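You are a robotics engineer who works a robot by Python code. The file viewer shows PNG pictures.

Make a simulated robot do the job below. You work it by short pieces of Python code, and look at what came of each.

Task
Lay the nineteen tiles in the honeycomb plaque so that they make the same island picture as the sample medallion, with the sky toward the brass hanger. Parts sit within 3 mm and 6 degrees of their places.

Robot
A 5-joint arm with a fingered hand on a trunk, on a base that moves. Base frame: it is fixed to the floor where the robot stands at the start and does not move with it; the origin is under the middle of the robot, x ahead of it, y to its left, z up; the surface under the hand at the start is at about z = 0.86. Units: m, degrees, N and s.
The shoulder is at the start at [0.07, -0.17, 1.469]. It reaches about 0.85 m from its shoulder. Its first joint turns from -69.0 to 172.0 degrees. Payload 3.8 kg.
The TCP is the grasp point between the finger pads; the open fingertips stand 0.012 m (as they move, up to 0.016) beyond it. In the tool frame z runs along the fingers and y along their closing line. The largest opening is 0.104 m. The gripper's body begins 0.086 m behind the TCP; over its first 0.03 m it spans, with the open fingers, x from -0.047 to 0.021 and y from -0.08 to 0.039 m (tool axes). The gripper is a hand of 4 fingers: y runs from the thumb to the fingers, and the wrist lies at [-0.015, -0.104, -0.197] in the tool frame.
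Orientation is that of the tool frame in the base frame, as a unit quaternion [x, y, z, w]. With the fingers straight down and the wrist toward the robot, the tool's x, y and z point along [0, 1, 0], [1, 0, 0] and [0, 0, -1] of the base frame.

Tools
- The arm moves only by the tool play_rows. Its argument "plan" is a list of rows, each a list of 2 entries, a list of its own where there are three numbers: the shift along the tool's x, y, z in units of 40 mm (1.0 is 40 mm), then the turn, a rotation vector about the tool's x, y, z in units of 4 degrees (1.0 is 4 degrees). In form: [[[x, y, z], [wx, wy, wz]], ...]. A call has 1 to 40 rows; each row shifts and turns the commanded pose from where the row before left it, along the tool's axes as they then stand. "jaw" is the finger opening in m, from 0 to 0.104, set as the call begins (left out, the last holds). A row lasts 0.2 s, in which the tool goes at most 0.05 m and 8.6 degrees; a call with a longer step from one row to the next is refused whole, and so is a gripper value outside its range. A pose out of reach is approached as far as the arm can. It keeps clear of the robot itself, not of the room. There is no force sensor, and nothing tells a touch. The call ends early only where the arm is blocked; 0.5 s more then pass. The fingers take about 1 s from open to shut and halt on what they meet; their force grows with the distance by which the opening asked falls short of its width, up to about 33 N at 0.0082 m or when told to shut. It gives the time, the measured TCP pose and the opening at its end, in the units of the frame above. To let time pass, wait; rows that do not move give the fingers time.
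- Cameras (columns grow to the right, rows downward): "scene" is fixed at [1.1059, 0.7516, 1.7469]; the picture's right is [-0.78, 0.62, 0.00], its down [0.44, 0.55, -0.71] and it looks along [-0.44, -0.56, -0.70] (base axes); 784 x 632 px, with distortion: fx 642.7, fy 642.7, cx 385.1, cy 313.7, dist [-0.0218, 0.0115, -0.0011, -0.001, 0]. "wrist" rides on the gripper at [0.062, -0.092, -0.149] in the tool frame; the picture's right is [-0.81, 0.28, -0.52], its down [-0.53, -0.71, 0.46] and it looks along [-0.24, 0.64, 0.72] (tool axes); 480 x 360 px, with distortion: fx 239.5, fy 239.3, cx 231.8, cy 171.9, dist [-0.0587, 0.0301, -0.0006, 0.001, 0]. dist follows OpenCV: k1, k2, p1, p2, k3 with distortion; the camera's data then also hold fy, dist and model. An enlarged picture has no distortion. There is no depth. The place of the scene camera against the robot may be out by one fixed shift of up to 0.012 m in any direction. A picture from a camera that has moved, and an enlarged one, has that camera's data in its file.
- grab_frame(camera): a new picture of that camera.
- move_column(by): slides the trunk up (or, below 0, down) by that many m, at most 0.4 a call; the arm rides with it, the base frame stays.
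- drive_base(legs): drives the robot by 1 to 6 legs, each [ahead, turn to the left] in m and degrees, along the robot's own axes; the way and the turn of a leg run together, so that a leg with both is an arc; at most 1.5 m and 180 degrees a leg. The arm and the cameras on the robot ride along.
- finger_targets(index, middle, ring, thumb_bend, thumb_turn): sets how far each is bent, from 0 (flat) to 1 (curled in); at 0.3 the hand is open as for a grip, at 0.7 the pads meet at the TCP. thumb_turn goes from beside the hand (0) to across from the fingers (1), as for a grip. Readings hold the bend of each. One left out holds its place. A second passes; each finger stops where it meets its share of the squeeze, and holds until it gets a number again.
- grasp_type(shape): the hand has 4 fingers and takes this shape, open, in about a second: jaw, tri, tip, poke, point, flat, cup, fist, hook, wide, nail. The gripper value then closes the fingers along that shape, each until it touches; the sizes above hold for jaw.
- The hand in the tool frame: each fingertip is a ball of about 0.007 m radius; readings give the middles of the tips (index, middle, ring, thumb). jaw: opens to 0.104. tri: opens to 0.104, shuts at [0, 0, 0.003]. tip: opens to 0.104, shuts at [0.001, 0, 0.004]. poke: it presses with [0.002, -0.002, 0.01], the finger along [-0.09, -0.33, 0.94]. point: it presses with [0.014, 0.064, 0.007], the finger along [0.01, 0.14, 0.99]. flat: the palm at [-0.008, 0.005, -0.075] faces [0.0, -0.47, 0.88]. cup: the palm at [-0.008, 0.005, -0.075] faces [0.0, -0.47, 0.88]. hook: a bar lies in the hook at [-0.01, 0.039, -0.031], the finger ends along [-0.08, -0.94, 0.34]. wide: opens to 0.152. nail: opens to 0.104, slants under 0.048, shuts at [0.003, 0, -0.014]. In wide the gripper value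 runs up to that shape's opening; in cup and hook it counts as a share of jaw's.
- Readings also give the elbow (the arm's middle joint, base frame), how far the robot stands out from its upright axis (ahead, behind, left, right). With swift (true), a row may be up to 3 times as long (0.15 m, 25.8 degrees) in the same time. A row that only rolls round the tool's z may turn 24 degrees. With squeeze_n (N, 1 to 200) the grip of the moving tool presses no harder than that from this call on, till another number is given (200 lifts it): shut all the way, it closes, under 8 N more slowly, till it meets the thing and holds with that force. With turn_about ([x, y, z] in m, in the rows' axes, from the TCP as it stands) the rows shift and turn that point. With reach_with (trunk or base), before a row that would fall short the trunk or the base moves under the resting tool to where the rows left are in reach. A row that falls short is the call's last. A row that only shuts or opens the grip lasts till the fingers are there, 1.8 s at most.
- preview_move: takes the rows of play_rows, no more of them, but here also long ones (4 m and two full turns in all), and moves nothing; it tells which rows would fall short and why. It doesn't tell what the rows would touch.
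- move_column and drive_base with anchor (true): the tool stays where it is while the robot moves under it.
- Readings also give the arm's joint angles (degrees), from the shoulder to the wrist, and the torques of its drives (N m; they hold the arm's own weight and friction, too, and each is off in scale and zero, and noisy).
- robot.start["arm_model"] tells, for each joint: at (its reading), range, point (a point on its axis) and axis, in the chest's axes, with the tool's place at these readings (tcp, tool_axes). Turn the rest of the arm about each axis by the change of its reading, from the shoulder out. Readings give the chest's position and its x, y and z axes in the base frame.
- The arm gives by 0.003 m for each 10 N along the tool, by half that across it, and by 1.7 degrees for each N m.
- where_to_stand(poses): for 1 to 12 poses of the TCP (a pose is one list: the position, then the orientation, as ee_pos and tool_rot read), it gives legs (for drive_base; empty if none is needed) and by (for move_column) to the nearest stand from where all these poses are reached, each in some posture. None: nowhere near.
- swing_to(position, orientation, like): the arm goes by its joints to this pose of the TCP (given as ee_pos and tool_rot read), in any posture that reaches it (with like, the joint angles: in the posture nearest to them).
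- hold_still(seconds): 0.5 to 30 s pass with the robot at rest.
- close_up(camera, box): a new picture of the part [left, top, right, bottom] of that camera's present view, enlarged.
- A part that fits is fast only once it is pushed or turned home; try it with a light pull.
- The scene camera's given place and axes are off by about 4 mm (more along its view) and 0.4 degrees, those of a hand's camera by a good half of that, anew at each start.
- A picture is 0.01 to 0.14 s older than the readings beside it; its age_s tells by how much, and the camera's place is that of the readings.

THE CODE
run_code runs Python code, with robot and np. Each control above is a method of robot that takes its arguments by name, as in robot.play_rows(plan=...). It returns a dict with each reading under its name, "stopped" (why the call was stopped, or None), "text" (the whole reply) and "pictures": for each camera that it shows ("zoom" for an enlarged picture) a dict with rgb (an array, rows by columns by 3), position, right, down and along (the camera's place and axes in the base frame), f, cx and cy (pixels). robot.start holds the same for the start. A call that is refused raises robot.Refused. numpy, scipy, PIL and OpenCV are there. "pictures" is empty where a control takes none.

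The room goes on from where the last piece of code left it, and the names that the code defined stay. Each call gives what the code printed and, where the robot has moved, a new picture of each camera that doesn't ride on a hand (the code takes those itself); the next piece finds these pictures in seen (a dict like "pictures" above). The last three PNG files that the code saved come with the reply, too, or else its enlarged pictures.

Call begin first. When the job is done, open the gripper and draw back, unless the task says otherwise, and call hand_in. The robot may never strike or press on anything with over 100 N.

Request:
begin()

```text
The code runs in /workdir/runs/start0.
time_s: 0.0
ee_pos: [0.5269, -0.5028, 1.1521]
tool_rot: [0.707, 0.707, 0.0, 0.0]
opening: 0.1034
shape: jaw
bend: [0.3, 0.3, 0.3, 0.3, 0.97]
fingertips: [[0.0064, 0.0581, 0.004], [-0.0112, 0.0591, 0.0049], [-0.0279, 0.0584, 0.0002], [-0.0004, -0.0585, 0.0023]]
joint angles: [-53.0, 121.1, 0.0, 82.4, 0.0, 7.6, 121.1]
joint torques: [12.26, 8.8, -0.37, -3.5, -0.07, -0.32, 0.0]
elbow: [0.2272, -0.4593, 1.5512]
trunk travel left (down, up): [-0.921, 0.019]
robot x, y, heading: [0.0023, 0.0022, 0.1]
stands out: [0.603, 0.272, 0.309, 0.569]
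chest position: [0.0004, 0.0001, 1.4688]
chest axes: [[1.0, 0.0, -0.0001], [0.0, 1.0, 0.0003], [0.0001, -0.0003, 1.0]]
at 0 s; pictures: scene
```

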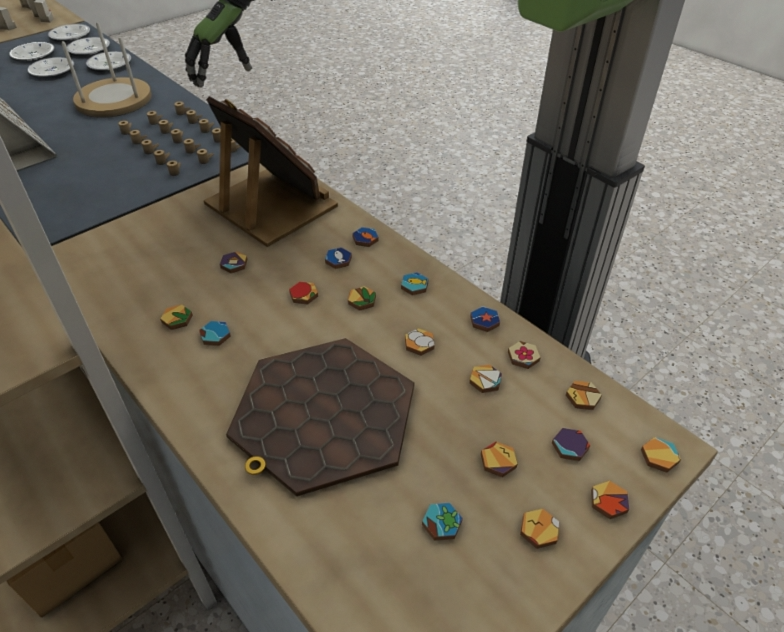

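```python
import json
s=robot.start
for k,v in s.items():
    if k not in('pictures','text'): print(k,v)
print({k:(v if k!='rgb' else v.shape) for k,v in s['pictures']['scene'].items()})
r=robot.grab_frame(camera='wrist')
print(r['text'])
print({k:(v if k!='rgb' else v.shape) for k,v in r['pictures']['wrist'].items()})
from PIL import Image
Image.fromarray(r['pictures']['wrist']['rgb']).resize((960,720),Image.LANCZOS).save('w.png')
import os; print(os.getcwd(), os.listdir('.'))
```

```text
stopped None
time_s 0.0
ee_pos [0.5269, -0.5028, 1.1521]
tool_rot [0.707, 0.707, 0.0, 0.0]
opening 0.1034
shape jaw
bend [0.3, 0.3, 0.3, 0.3, 0.97]
fingertips [[0.0064, 0.0581, 0.004], [-0.0112, 0.0591, 0.0049], [-0.0279, 0.0584, 0.0002], [-0.0004, -0.0585, 0.0023]]
joint angles [-53.0, 121.1, 0.0, 82.4, 0.0, 7.6, 121.1]
joint torques [12.26, 8.8, -0.37, -3.5, -0.07, -0.32, 0.0]
elbow [0.2272, -0.4593, 1.5512]
trunk travel left (down, up) [-0.921, 0.019]
robot x, y, heading [0.0023, 0.0022, 0.1]
stands out [0.603, 0.272, 0.309, 0.569]
chest position [0.0004, 0.0001, 1.4688]
chest axes [[1.0, 0.0, -0.0001], [0.0, 1.0, 0.0003], [0.0001, -0.0003, 1.0]]
arm_model {'at': [-52.99, 121.08, 0.0, 82.44, 0.0, 7.57, 121.08], 'range': [[-66.0, 170.0], [-23.0, 147.0], [0.0, 0.0], [2.0, 144.0], [0.0, 0.0], [-115.0, 115.0], [-172.0, 172.0]], 'point': [[0.0699, -0.1, 0.0001], [0.0699, -0.1692, 0.0001], [0.1119, -0.2564, 0.0318], [0.2277, -0.4599, 0.082], [0.2965, -0.4953, 0.0262], [0.422, -0.5171, -0.1185], [0.4551, -0.5171, -0.1624]], 'axis': [[0.0, -1.0, 0.0003], [-0.602, 0.0002, 0.7985], [0.0, 0.0, 0.0], [0.6839, 0.5163, 0.5154], [0.0, 0.0, 0.0], [0.6839, 0.5163, 0.5154], [0.6019, -0.0001, -0.7986]], 'slides': [False, False, False, False, False, False, False], 'tcp': [0.5265, -0.5022, -0.3158], 'tool_axes':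 [[0.0, 1.0, -0.0002], [1.0, 0.0, 0.0001], [0.0001, -0.0002, -1.0]]}
{'position': array([1.1059, 0.7516, 1.7469]), 'right': array([-0.7833,  0.6217,  0.    ]), 'down': array([ 0.4354,  0.5486, -0.7137]), 'along': array([-0.4437, -0.559 , -0.7004]), 'f': 642.7, 'cx': 385.1, 'cy': 313.7, 'fy': 642.7, 'dist': array([-0.0218,  0.0115, -0.0011, -0.001 ,  0.    ]), 'model': 'radial', 'age_s': 0.037, 'rgb': (632, 784, 3)}
taken
{'position': array([ 0.4346, -0.4441,  1.3006]), 'right': array([ 0.2745, -0.811 ,  0.5167]), 'down': array([-0.7136, -0.5319, -0.456 ]), 'along': array([ 0.6447, -0.2435, -0.7247]), 'f': 239.5, 'cx': 231.8, 'cy': 171.9, 'fy': 239.3, 'dist': array([-0.0587,  0.0301, -0.0006,  0.001 ,  0.    ]), 'model': 'radial', 'age_s': 0.044, 'rgb': (360, 480, 3)}
/workdir/runs/start0 ['now.json', '.link', '.new', '.mark', 'w.png', '.shown', 'printed.txt', 'pics']
at 0 s; pictures: w.png
```

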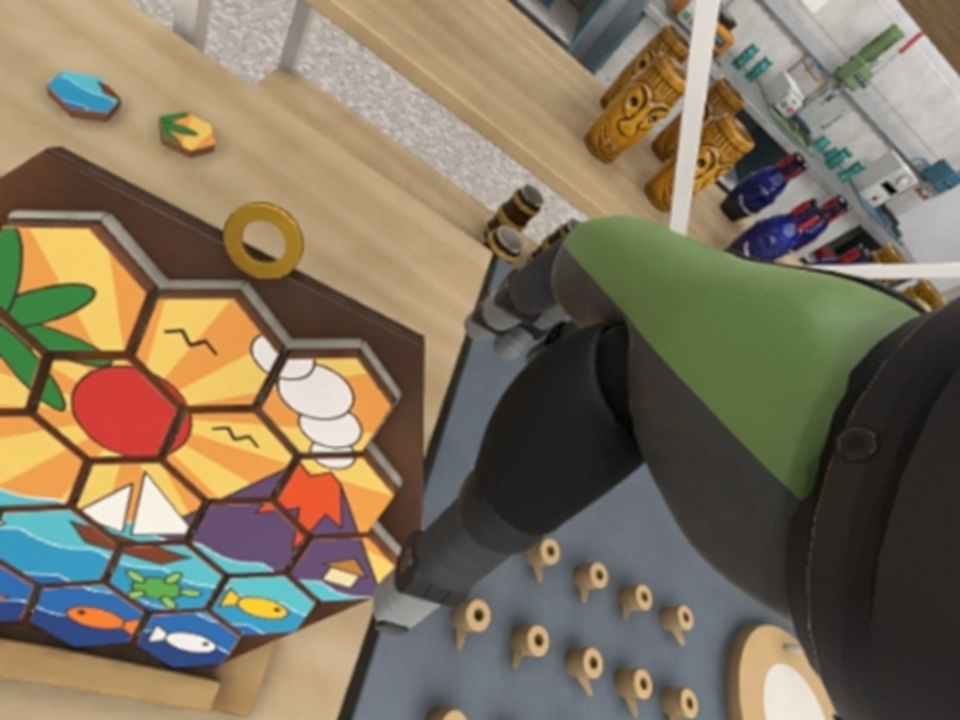

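```python
import cv2, time
from scipy.spatial.transform import Rotation as Rot
def pix2ray(c,u,v):
    if 'dist' in c and c.get('dist') is not None and np.any(np.array(c['dist'])!=0):
        K=np.array([[c['f'],0,c['cx']],[0,c.get('fy',c['f']),c['cy']],[0,0,1]])
        p=cv2.undistortPoints(np.array([[[u,v]]],float),K,np.array(c['dist'],float))[0,0]
    else:
        p=[(u-c['cx'])/c['f'],(v-c['cy'])/c.get('fy',c['f'])]
    d=np.array(c['along'])+p[0]*np.array(c['right'])+p[1]*np.array(c['down'])
    return np.array(c['position']),d
def pix2z(c,u,v,z):
    o,d=pix2ray(c,u,v); return o+d*(z-o[2])/d[2]
def proj(c,P):
    P=np.asarray(P,float); q=P-np.array(c['position'])
    Z=q@np.array(c['along']); x=q@np.array(c['right'])/Z; y=q@np.array(c['down'])/Z
    if c.get('dist') is not None:
        k1,k2,p1,p2,k3=c['dist']; r2=x*x+y*y; f=1+k1*r2+k2*r2*r2+k3*r2**3
        x,y=x*f+2*p1*x*y+p2*(r2+2*x*x), y*f+p1*(r2+2*y*y)+2*p2*x*y
    return np.stack([c['f']*x+c['cx'],c.get('fy',c['f'])*y+c['cy']],-1)
def save(a,n,s=1):
    im=Image.fromarray(a)
    if s!=1: im=im.resize((int(im.width*s),int(im.height*s)),Image.LANCZOS)
    im.save(n)
def zoom(cam,box):
    r=robot.close_up(camera=cam,box=[int(b) for b in box]); return r['pictures']['zoom']
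z1=zoom('scene',[140,200,440,400]); print({k:(v if k!='rgb' else v.shape) for k,v in z1.items()})
z2=zoom('scene',[400,280,720,560])
z3=zoom('scene',[210,320,430,510])
save(z1['rgb'],'a.png');save(z2['rgb'],'b.png');save(z3['rgb'],'c.png')
sc=s['pictures']['scene']
for p in [(320,415),(255,465),(365,236),(661,453),(441,521),(176,316),(270,205),(716,452),(50,245)]:
    print(p,pix2z(sc,*p,0.87))
```

```text
{'position': array([1.1059, 0.7516, 1.7469]), 'right': array([-0.7833,  0.6217,  0.    ]), 'down': array([ 0.4354,  0.5486, -0.7137]), 'along': array([-0.4437, -0.559 , -0.7004]), 'f': 1675.6, 'cx': 640.5, 'cy': 353.5, 'age_s': 0.037, 'rgb': (636, 784, 3)}
(320, 415) [0.78706314 0.17408899 0.87      ]
(255, 465) [0.92209633 0.19087496 0.87      ]
(365, 236) [ 0.43216118 -0.16902261  0.87      ]
(661, 453) [0.40219623 0.57680678 0.87      ]
(441, 521) [0.7564347  0.44364867 0.87      ]
(176, 316) [ 0.87273705 -0.19569964  0.87      ]
(270, 205) [ 0.53553097 -0.40287301  0.87      ]
(716, 452) [0.33120429 0.63138055 0.87      ]
(50, 245) [ 0.99282594 -0.57349535  0.87      ]
at 0 s; pictures: a.png, b.png, c.png
```

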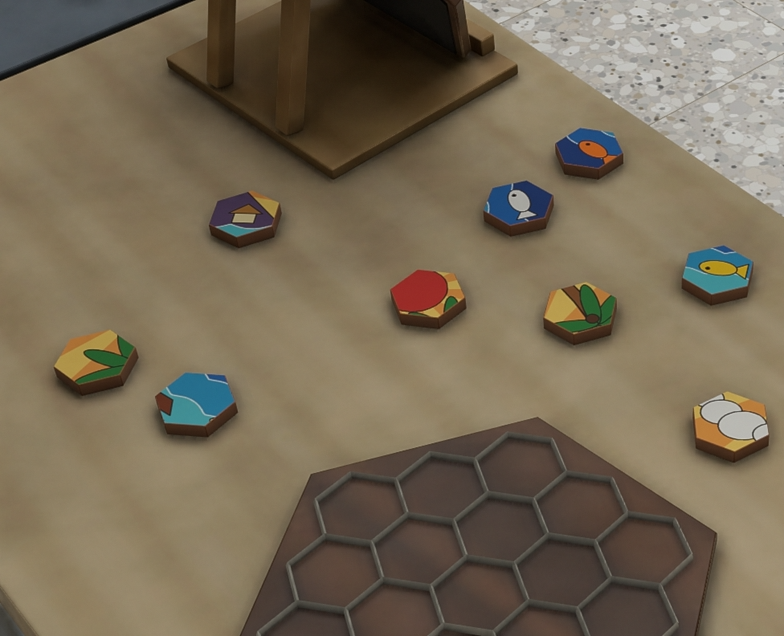

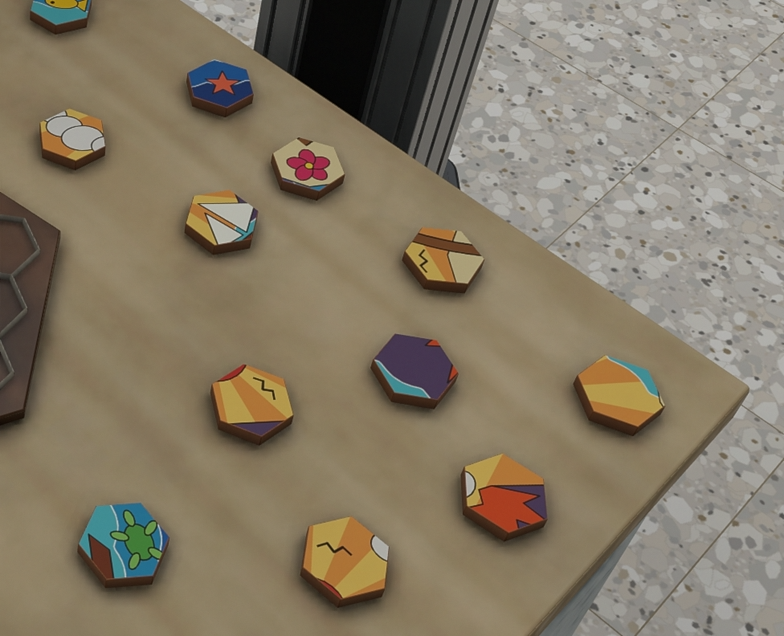

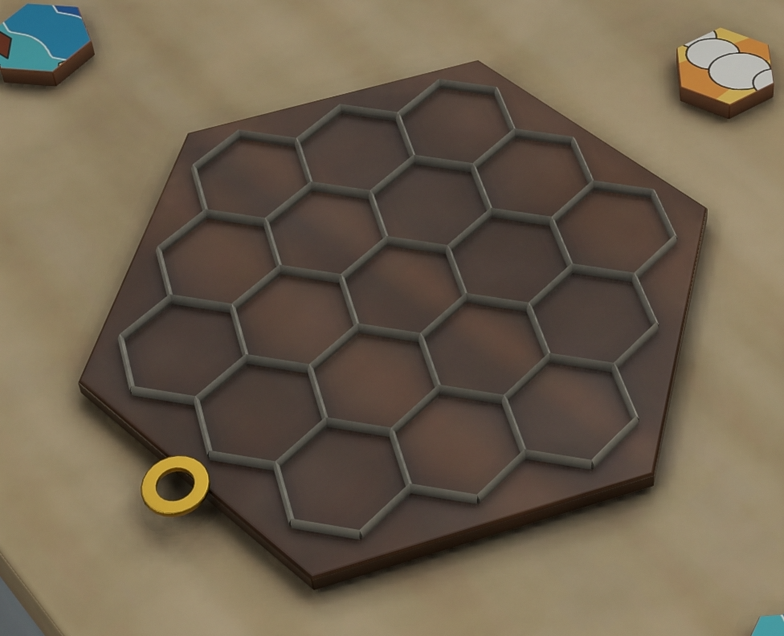

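```python
def ortho(c,x0,x1,y0,y1,z,res=0.0005):
    # up = +x, left = +y
    xs=np.arange(x1,x0,-res); ys=np.arange(y1,y0,-res)
    X,Y=np.meshgrid(xs,ys,indexing='ij')
    uv=proj(c,np.stack([X,Y,np.full_like(X,z)],-1)).astype(np.float32)
    img=cv2.remap(c['rgb'],uv[...,0],uv[...,1],cv2.INTER_CUBIC)
    h,w=c['rgb'].shape[:2]
    m=(uv[...,0]>1)&(uv[...,0]<w-2)&(uv[...,1]>1)&(uv[...,1]<h-2)
    return img,m
im,m=ortho(sc,0.3,1.05,-0.55,0.7,0.868,0.0008)
for z in (z1,z2,z3):
    i2,m2=ortho(z,0.3,1.05,-0.55,0.7,0.868,0.0008); im[m2]=i2[m2]
save(im,'top.png')
print(robot.preview_move(plan=[[[0,0,0],[0,0,0]]])['text'])
print(robot.preview_move(plan=[[[3,0,0],[0,0,0]],[[3,0,0],[0,0,0]],[[0,0,0],[0,0,5]]]))
```

```text
every row is in reach
fingertips at the last pose, as now bent (base frame): [[0.585, -0.496, 1.15], [0.586, -0.513, 1.149], [0.586, -0.53, 1.153], [0.468, -0.502, 1.151]]
{'stopped': None, 'text': "would fall short: row 1, 2, 3 (row 1: the arm can't take that pose from this posture; short by 0.109 m and 0.0 degrees; no clear posture reaches the last pose from here; it does with the base -0.1 m ahead and 0.0 to the left; with reach_with the robot looks for a place from which the rows are in reach)\nfingertips at the last pose, as now bent (base frame): [[0.583, -0.277, 1.15], [0.578, -0.293, 1.149], [0.572, -0.309, 1.153], [0.471, -0.242, 1.151]]", 'would fall short': "row 1, 2, 3 (row 1: the arm can't take that pose from this posture; short by 0.109 m and 0.0 degrees; no clear posture reaches the last pose from here; it does with the base -0.1 m ahead and 0.0 to the left; with reach_with the robot looks for a place from which the rows are in reach)", 'fingertips at the last pose, as now bent (base frame)': [[0.583, -0.277, 1.15], [0.578, -0.293, 1.149], [0.572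, -0.309, 1.153], [0.471, -0.242, 1.151]], 'pictures': {}}
at 0 s; pictures: scene, top.png
```

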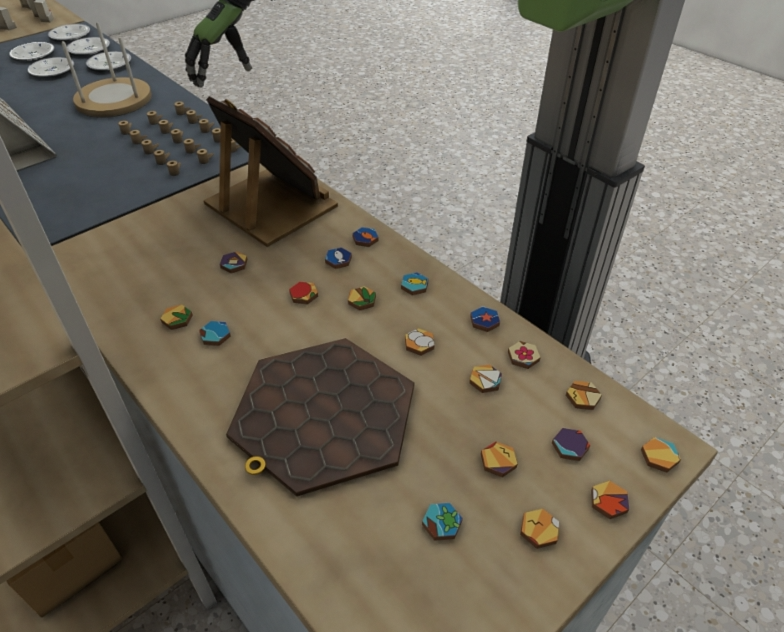

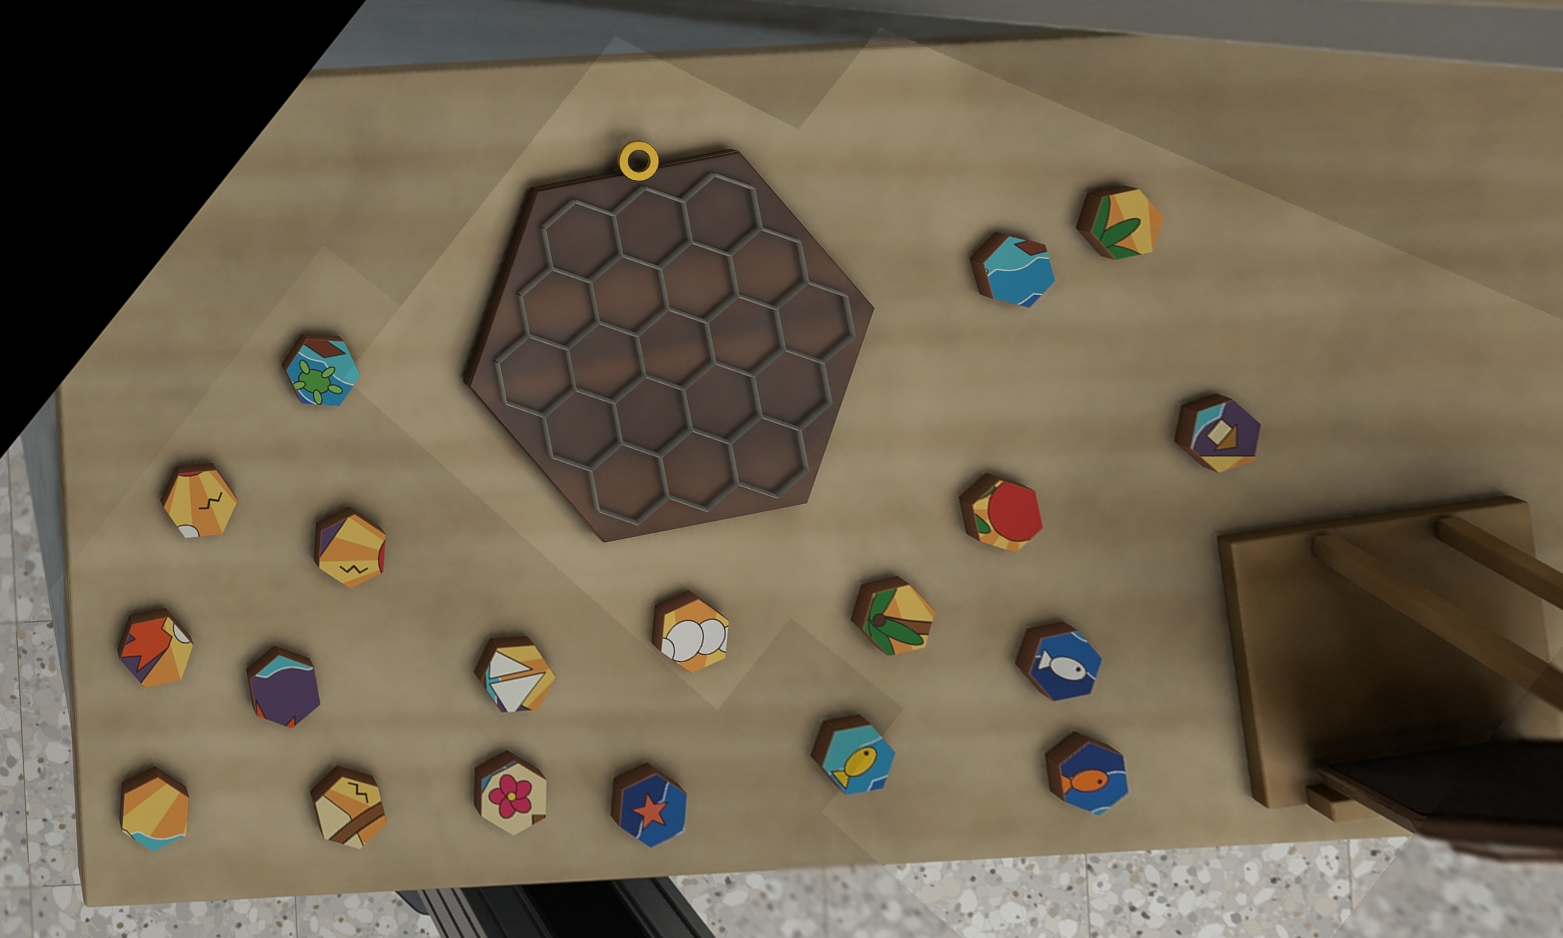

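```python
am=s['arm_model']
Q0=np.array(am['at']); PT=np.array(am['point']); AX=np.array(am['axis']); RNG=np.array(am['range'])
ACT=[0,1,3,5,6]
for i in ACT: AX[i]/=np.linalg.norm(AX[i])
TCP0=np.array(am['tcp']); RT0=np.array(am['tool_axes']).T
def fk(q,full=False):
    R=np.eye(3); t=np.zeros(3); pts=[]; axs=[]
    for i in ACT:
        pts.append(R@PT[i]+t); axs.append(R@AX[i])
        Ri=Rot.from_rotvec(AX[i]*np.radians(q[i]-Q0[i])).as_matrix()
        t=t+R@(PT[i]-Ri@PT[i]); R=R@Ri
    p=R@TCP0+t; Rt=R@RT0
    return (p,Rt,np.array(pts),np.array(axs)) if full else (p,Rt)
RD=np.array([[0,1,0],[1,0,0],[0,0,-1]],float).T
def Rz(a): return Rot.from_euler('z',a,degrees=True).as_matrix()
def Rdown(yaw): return Rz(yaw)@RD
def ik(p,R,q0,h0,it=40):
    # p in robot frame (z absolute); returns q,h
    q=np.array(q0,float); h=h0
    for k in range(it):
        pp,RR,pts,axs=fk(q,True)
        e=np.r_[p-pp-[0,0,h],0.3*Rot.from_matrix(R@RR.T).as_rotvec()]
        if np.linalg.norm(e)<2e-5: break
        J=np.zeros((6,6))
        J[:3,:5]=np.cross(axs,pp-pts).T; J[3:,:5]=0.3*axs.T; J[2,5]=1
        d=np.linalg.solve(J.T@J+1e-5*np.eye(6),J.T@e)
        m=np.abs(d).max()
        if m>0.4: d*=0.4/m
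        q[ACT]+=np.degrees(d[:5]); h+=d[5]
        q[ACT]=np.clip(q[ACT],RNG[ACT,0],RNG[ACT,1]); h=min(max(h,0.55),1.487)
    return q,h,np.linalg.norm(e)
rng=np.random.default_rng(0)
def allik(p,R,n=12):
    sols=[]
    for k in range(n):
        q0=rng.uniform(RNG[:,0],RNG[:,1]); 
        q,h,e=ik(p,R,q0,1.25)
        if e<1e-4 and not any(np.abs(q-a).max()<1 for a,b in sols): sols.append((q,h))
    return sols
np.set_printoptions(precision=4,suppress=True,linewidth=200)
t0=time.time()
for yaw in (-60,-30,0,30,60,90):
  for p in ([0.78,-0.17],[0.65,-0.17],[0.5,-0.17],[0.65,-0.4],[0.65,0.1]):
    so=allik(np.array(p+[0.87]),Rdown(yaw),8)
    print(yaw,p,[(q[ACT].round().tolist(),round(h,3)) for q,h in so])
print(time.time()-t0)
```

```text
-60 [0.78, -0.17] []
-60 [0.65, -0.17] []
-60 [0.5, -0.17] []
-60 [0.65, -0.4] []
-60 [0.65, 0.1] []
-30 [0.78, -0.17] []
-30 [0.65, -0.17] []
-30 [0.5, -0.17] []
-30 [0.65, -0.4] [([47.0, 18.0, 15.0, -28.0, 21.0], np.float64(1.416)), ([78.0, 24.0, 68.0, -110.0, 8.0], np.float64(0.884))]
-30 [0.65, 0.1] []
0 [0.78, -0.17] []
0 [0.65, -0.17] [([128.0, 1.0, 6.0, -97.0, -1.0], np.float64(0.662))]
0 [0.5, -0.17] []
0 [0.65, -0.4] [([-53.0, 147.0, 74.0, 16.0, 147.0], np.float64(1.076))]
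0 [0.65, 0.1] []
30 [0.78, -0.17] []
30 [0.65, -0.17] []
30 [0.5, -0.17] []
30 [0.65, -0.4] []
30 [0.65, 0.1] []
60 [0.78, -0.17] []
60 [0.65, -0.17] []
60 [0.5, -0.17] []
60 [0.65, -0.4] []
60 [0.65, 0.1] []
90 [0.78, -0.17] []
90 [0.65, -0.17] []
90 [0.5, -0.17] []
90 [0.65, -0.4] []
90 [0.65, 0.1] []
5.023004531860352
at 0 s; pictures: none, as the robot has not moved
```

```python
def rotm(ax,ang):
    return Rot.from_rotvec(np.outer(np.radians(ang),ax)).as_matrix()
def fkv(Q):
    n=len(Q); R=np.tile(np.eye(3),(n,1,1)); t=np.zeros((n,3)); pts=[];axs=[]
    for i in ACT:
        pts.append(R@PT[i]+t); axs.append(R@AX[i])
        Ri=rotm(AX[i],Q[:,i]-Q0[i])
        t=t+np.einsum('nij,nj->ni',R,PT[i]-Ri@PT[i]); R=R@Ri
    return R@TCP0+t,R@RT0,np.stack(pts,1),np.stack(axs,1)
def sample_down(N,zdir=np.array([0,0,-1.])):
    Q=rng.uniform(RNG[:,0],RNG[:,1],(N,7)); Q[:,5]=0;Q[:,6]=0
    p,R,pts,axs=fkv(Q)
    a=axs[:,4]; n=axs[:,3]; b=np.cross(n,a)
    c=AX[6]@RT0[:,2]
    A=a@zdir;B=b@zdir; r=np.hypot(A,B); ok=r>c
    out=[]
    for sg in (1,-1):
        Q2=Q[ok].copy(); th=np.arctan2(B[ok],A[ok])+sg*np.arccos(c/r[ok])
        Q2[:,5]=(np.degrees(th)+180)%360-180
        p,R,pts,axs=fkv(Q2); a2=axs[:,4]; z=R[:,:,2]
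        u=z-a2*np.sum(z*a2,1)[:,None]; v=zdir-a2*(a2@zdir)[:,None]
        Q2[:,6]=np.degrees(np.arctan2(np.sum(np.cross(u,v)*a2,1),np.sum(u*v,1)))
        k=(np.abs(Q2[:,5])<115)&(np.abs(Q2[:,6])<172); out.append(Q2[k])
    return np.vstack(out)
QS=sample_down(600000); P,R,pts,axs=fkv(QS)
YAW=np.degrees(np.arctan2(R[:,1,1],R[:,0,1])); H=0.875-P[:,2]
ok=(H<1.487)&(H>0.95)&(pts[:,2,2]+H>0.97)
print(len(QS),ok.sum(), np.abs(R[:,2,2]+1).max())
import matplotlib; matplotlib.use('Agg'); import matplotlib.pyplot as plt
fig,ax=plt.subplots(3,4,figsize=(20,15))
for a,y in zip(ax.flat,range(-180,180,30)):
    k=ok&(np.abs((YAW-y+180)%360-180)<4)
    q=a.scatter(-P[k,1],P[k,0],c=H[k],s=4,vmin=0.95,vmax=1.49,cmap='jet'); a.set_title(str(y)); a.set_xlim(-0.6,1.0);a.set_ylim(-0.7,0.9); a.grid(); a.set_aspect('equal')
plt.tight_layout(); plt.savefig('reach.png',dpi=75)
```

```text
370264 161249 2.5000000736241645e-08
Traceback (most recent call last):
  File "code5", line 30, in <module>
    import matplotlib; matplotlib.use('Agg'); import matplotlib.pyplot as plt
    ^^^^^^^^^^^^^^^^^
ModuleNotFoundError: No module named 'matplotlib'
at 0 s; pictures: none, as the robot has not moved
```

```python
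def panel(xy,val,lo,hi,title,ext=(-0.6,1.0,-0.7,0.9),S=250):
    W=int((ext[1]-ext[0])*S);Hh=int((ext[3]-ext[2])*S)
    im=np.full((Hh,W,3),255,np.uint8)
    for g in np.arange(-1,1.01,0.2):
        c=(0,0,0) if abs(g)<1e-6 else (210,210,210)
        cv2.line(im,(int((g-ext[0])*S),0),(int((g-ext[0])*S),Hh),c); cv2.line(im,(0,int((ext[3]-g)*S)),(W,int((ext[3]-g)*S)),c)
    col=cv2.applyColorMap((np.clip((val-lo)/(hi-lo),0,1)*255).astype(np.uint8)[:,None],cv2.COLORMAP_JET)[:,0,::-1] if len(val) else []
    for p,c in zip(xy,col): cv2.circle(im,(int((-p[1]-ext[0])*S),int((ext[3]-p[0])*S)),1,tuple(int(v) for v in c),-1)
    cv2.putText(im,title,(5,20),0,0.7,(0,0,0),2); cv2.rectangle(im,(0,0),(W-1,Hh-1),(0,0,0),2)
    return im
ims=[]
for y in range(-180,180,30):
    k=ok&(np.abs((YAW-y+180)%360-180)<4); ims.append(panel(P[k],H[k],0.95,1.49,str(y)))
save(np.vstack([np.hstack(ims[i:i+4]) for i in (0,4,8)]),'reach.png')
```

```text
at 0 s; pictures: reach.png
```

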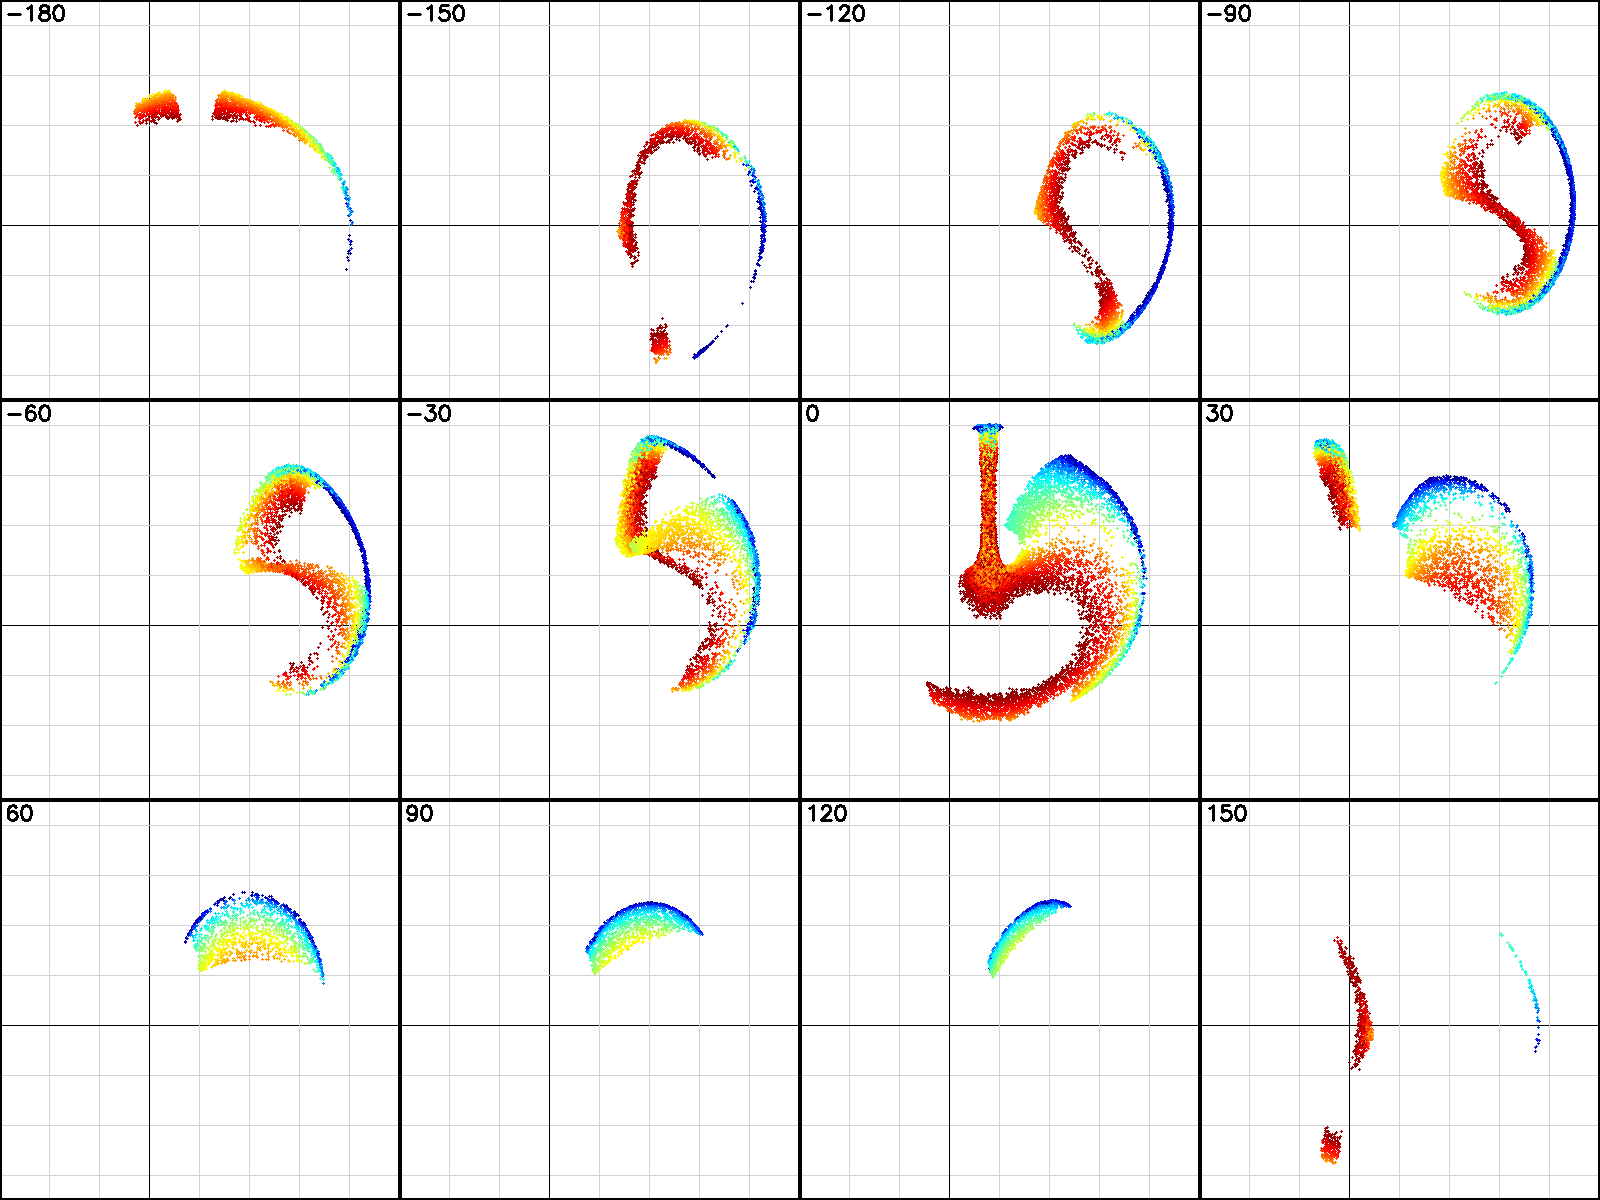

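```python
w0=robot.grab_frame(camera='wrist')['pictures']['wrist']
r=robot.drive_base(legs=[[-0.2,0],[0,12]]); print(r['text'])
w1=robot.grab_frame(camera='wrist')['pictures']['wrist']; save(w1['rgb'],'w.png',2)
```

```text
time_s: 3.0
ee_pos: [0.4252, -0.3817, 1.1529]
tool_rot: [0.628, 0.778, 0.001, -0.001]
opening: 0.1037
shape: jaw
bend: [0.3, 0.3, 0.3, 0.3, 0.97]
fingertips: [[0.0064, 0.0581, 0.004], [-0.0112, 0.0591, 0.0049], [-0.0279, 0.0584, 0.0002], [-0.0004, -0.0585, 0.0023]]
joint angles: [-52.9, 121.0, 0.0, 82.4, 0.0, 7.7, 121.0]
joint torques: [11.34, 9.07, 0.24, -3.33, -0.05, -0.32, -0.03]
elbow: [0.1245, -0.4025, 1.5495]
trunk travel left (down, up): [-0.921, 0.019]
robot x, y, heading: [-0.1958, -0.0036, 12.3]
stands out: [0.603, 0.272, 0.309, 0.57]
chest position: [-0.1957, -0.0007, 1.4686]
chest axes: [[0.9774, 0.2113, -0.0001], [-0.2113, 0.9774, 0.0005], [0.0002, -0.0004, 1.0]]
at 3 s; pictures: scene, w.png
```

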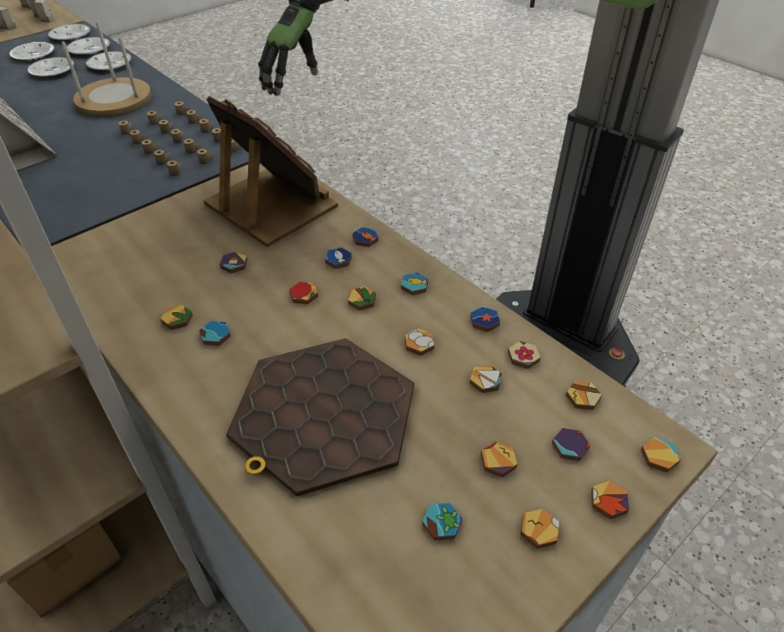

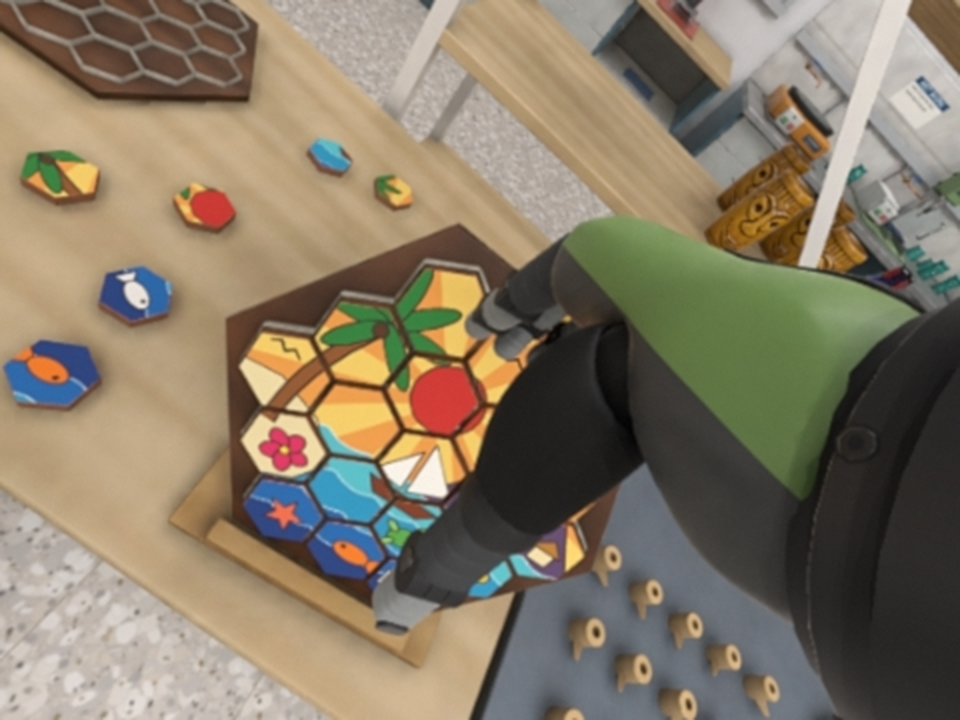

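```python
zs1=zoom('wrist',[100,100,330,340])
r=robot.drive_base(legs=[[0,-11]]); print(r['ee_pos'],r['robot x, y, heading'])
w2=robot.grab_frame(camera='wrist')['pictures']['wrist']; save(w2['rgb'],'w.png',2)
zs2=zoom('wrist',[0,40,240,280]); save(zs1['rgb'],'a.png',2); save(zs2['rgb'],'b.png',2); print(zs2['rgb'].shape)
```

```text
[0.3416, -0.4917, 1.1526] [-0.1971, 0.0024, 1.3]
(358, 480, 3)
at 4 s; pictures: scene, w.png, a.png, b.png
```

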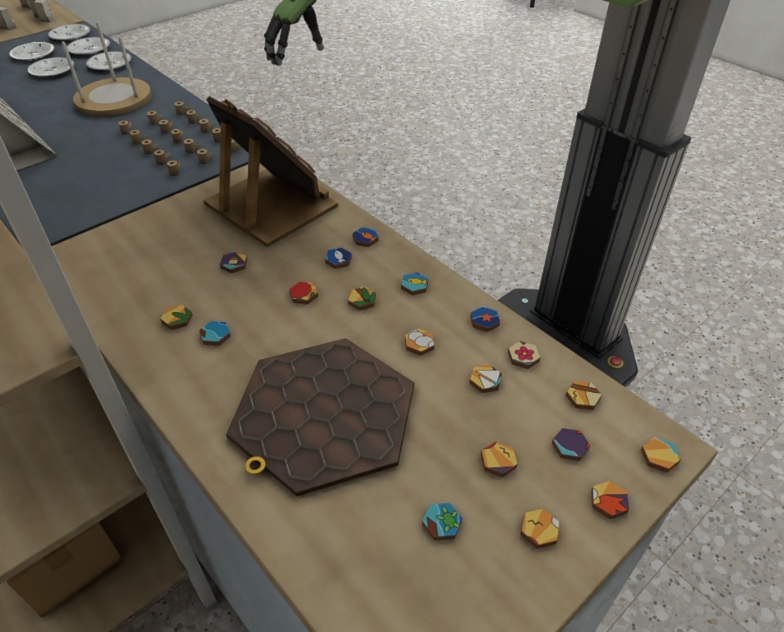

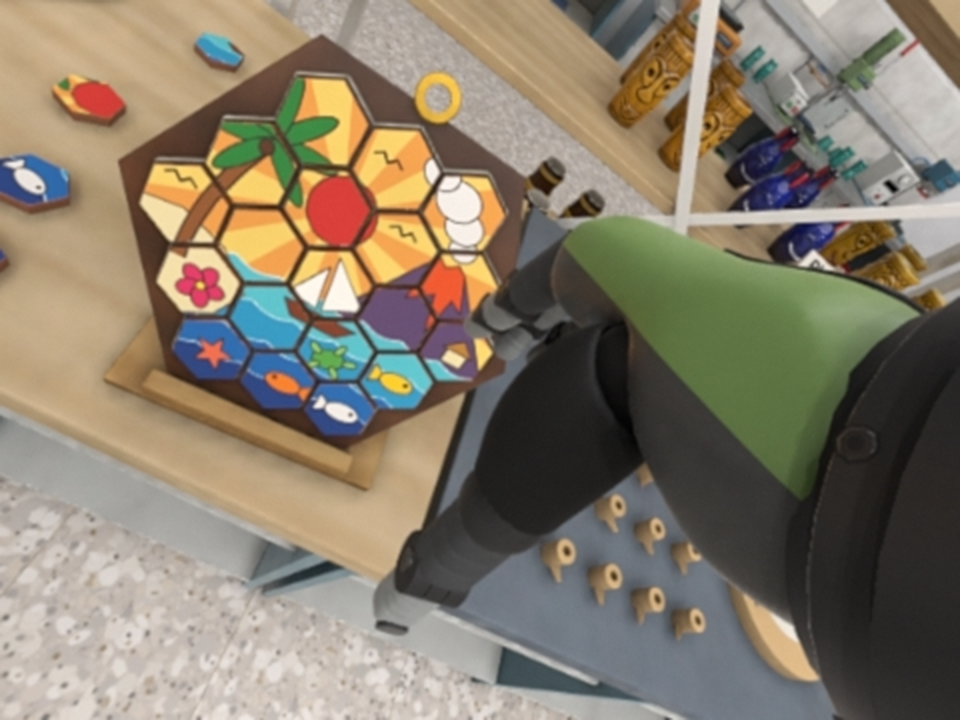

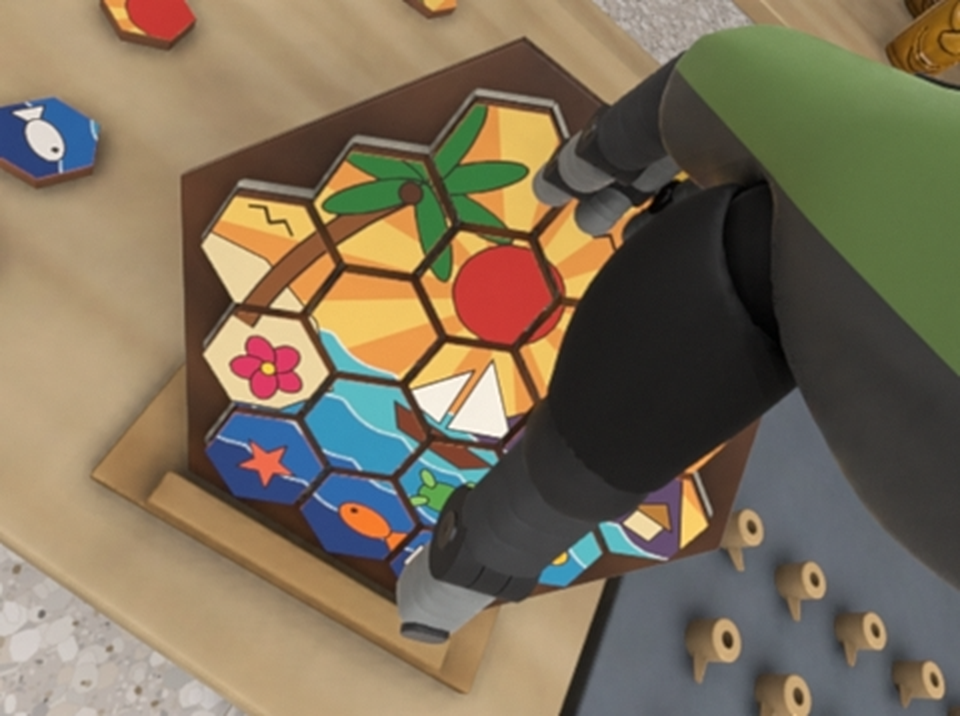

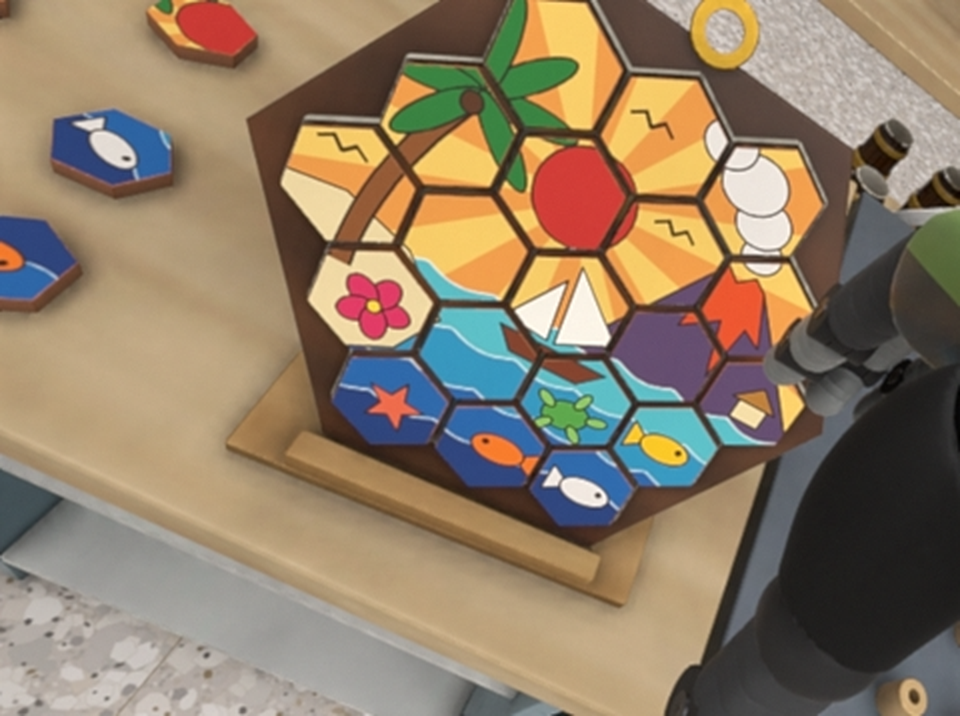

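```python
names=['leaf','birdcloud','cloud','palm','sun','bird2','volcano','trunk','rays','sail','purple','hut','flower','hull','turtle','yfish','star','ofish','wfish']
cellUV={}
k=0
for r_,n in enumerate([3,4,5,4,3]):
    for j in range(n):
        cellUV[names[k]]=np.array([j-(n-1)/2,(2-r_)*np.sqrt(3)/2]); k+=1
px=np.array([(320,120),(395,168),(468,212),(256,160),(335,208),(405,248),(460,287),(185,203),(262,246),(332,284),(398,320),(455,353),(198,282),(270,317),(335,350),(392,381),(212,349),(280,381),(340,409)])/2
zs3=zoom('wrist',[55,20,275,230])
pz=[]
for u,v in px:
    o,d=pix2ray(w2,u,v); pz.append(proj(zs3,o+d))
SS=200
dst=np.array([[550+SS*cellUV[n][0],550-SS*cellUV[n][1]] for n in names])
Hm,_=cv2.findHomography(np.array(pz),dst)
SAMPLE=cv2.warpPerspective(zs3['rgb'],Hm,(1100,1100),flags=cv2.INTER_CUBIC); save(SAMPLE,'sample.png')
tp={'leaf':(1122,223),'birdcloud':(200,503),'cloud':(693,635),'palm':(897,618),'sun':(1005,514),'bird2':(352,550),'volcano':(157,649),'trunk':(350,810),'rays':(155,812),'sail':(517,676),'purple':(285,690),'hut':(1222,435),'flower':(513,797),'hull':(1017,272),'turtle':(323,373),'yfish':(858,757),'star':(652,809),'ofish':(1092,777),'wfish':(1063,664)}
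T0={n:np.array([1.05-v*0.0008,0.7-u*0.0008]) for n,(u,v) in tp.items()}
def tilezoom(xy,z,half=0.045,res=0.0003):
    c=proj(sc,[xy[0],xy[1],z]); w=62
    zz=zoom('scene',[c[0]-w,c[1]-w*0.8,c[0]+w,c[1]+w*0.8])
    return zz,ortho(zz,xy[0]-half,xy[0]+half-1e-9,xy[1]-half,xy[1]+half-1e-9,z,res)[0]
TZ={};ims=[]
for n in names:
    TZ[n],im=tilezoom(T0[n],0.868); im=im.copy(); cv2.putText(im,n,(5,20),0,0.7,(255,255,255),2); ims.append(im)
ims.append(np.zeros_like(im))
save(np.vstack([np.hstack(ims[i:i+5]) for i in range(0,20,5)]),'tiles.png')
```

```text
at 4 s; pictures: sample.png, tiles.png
```

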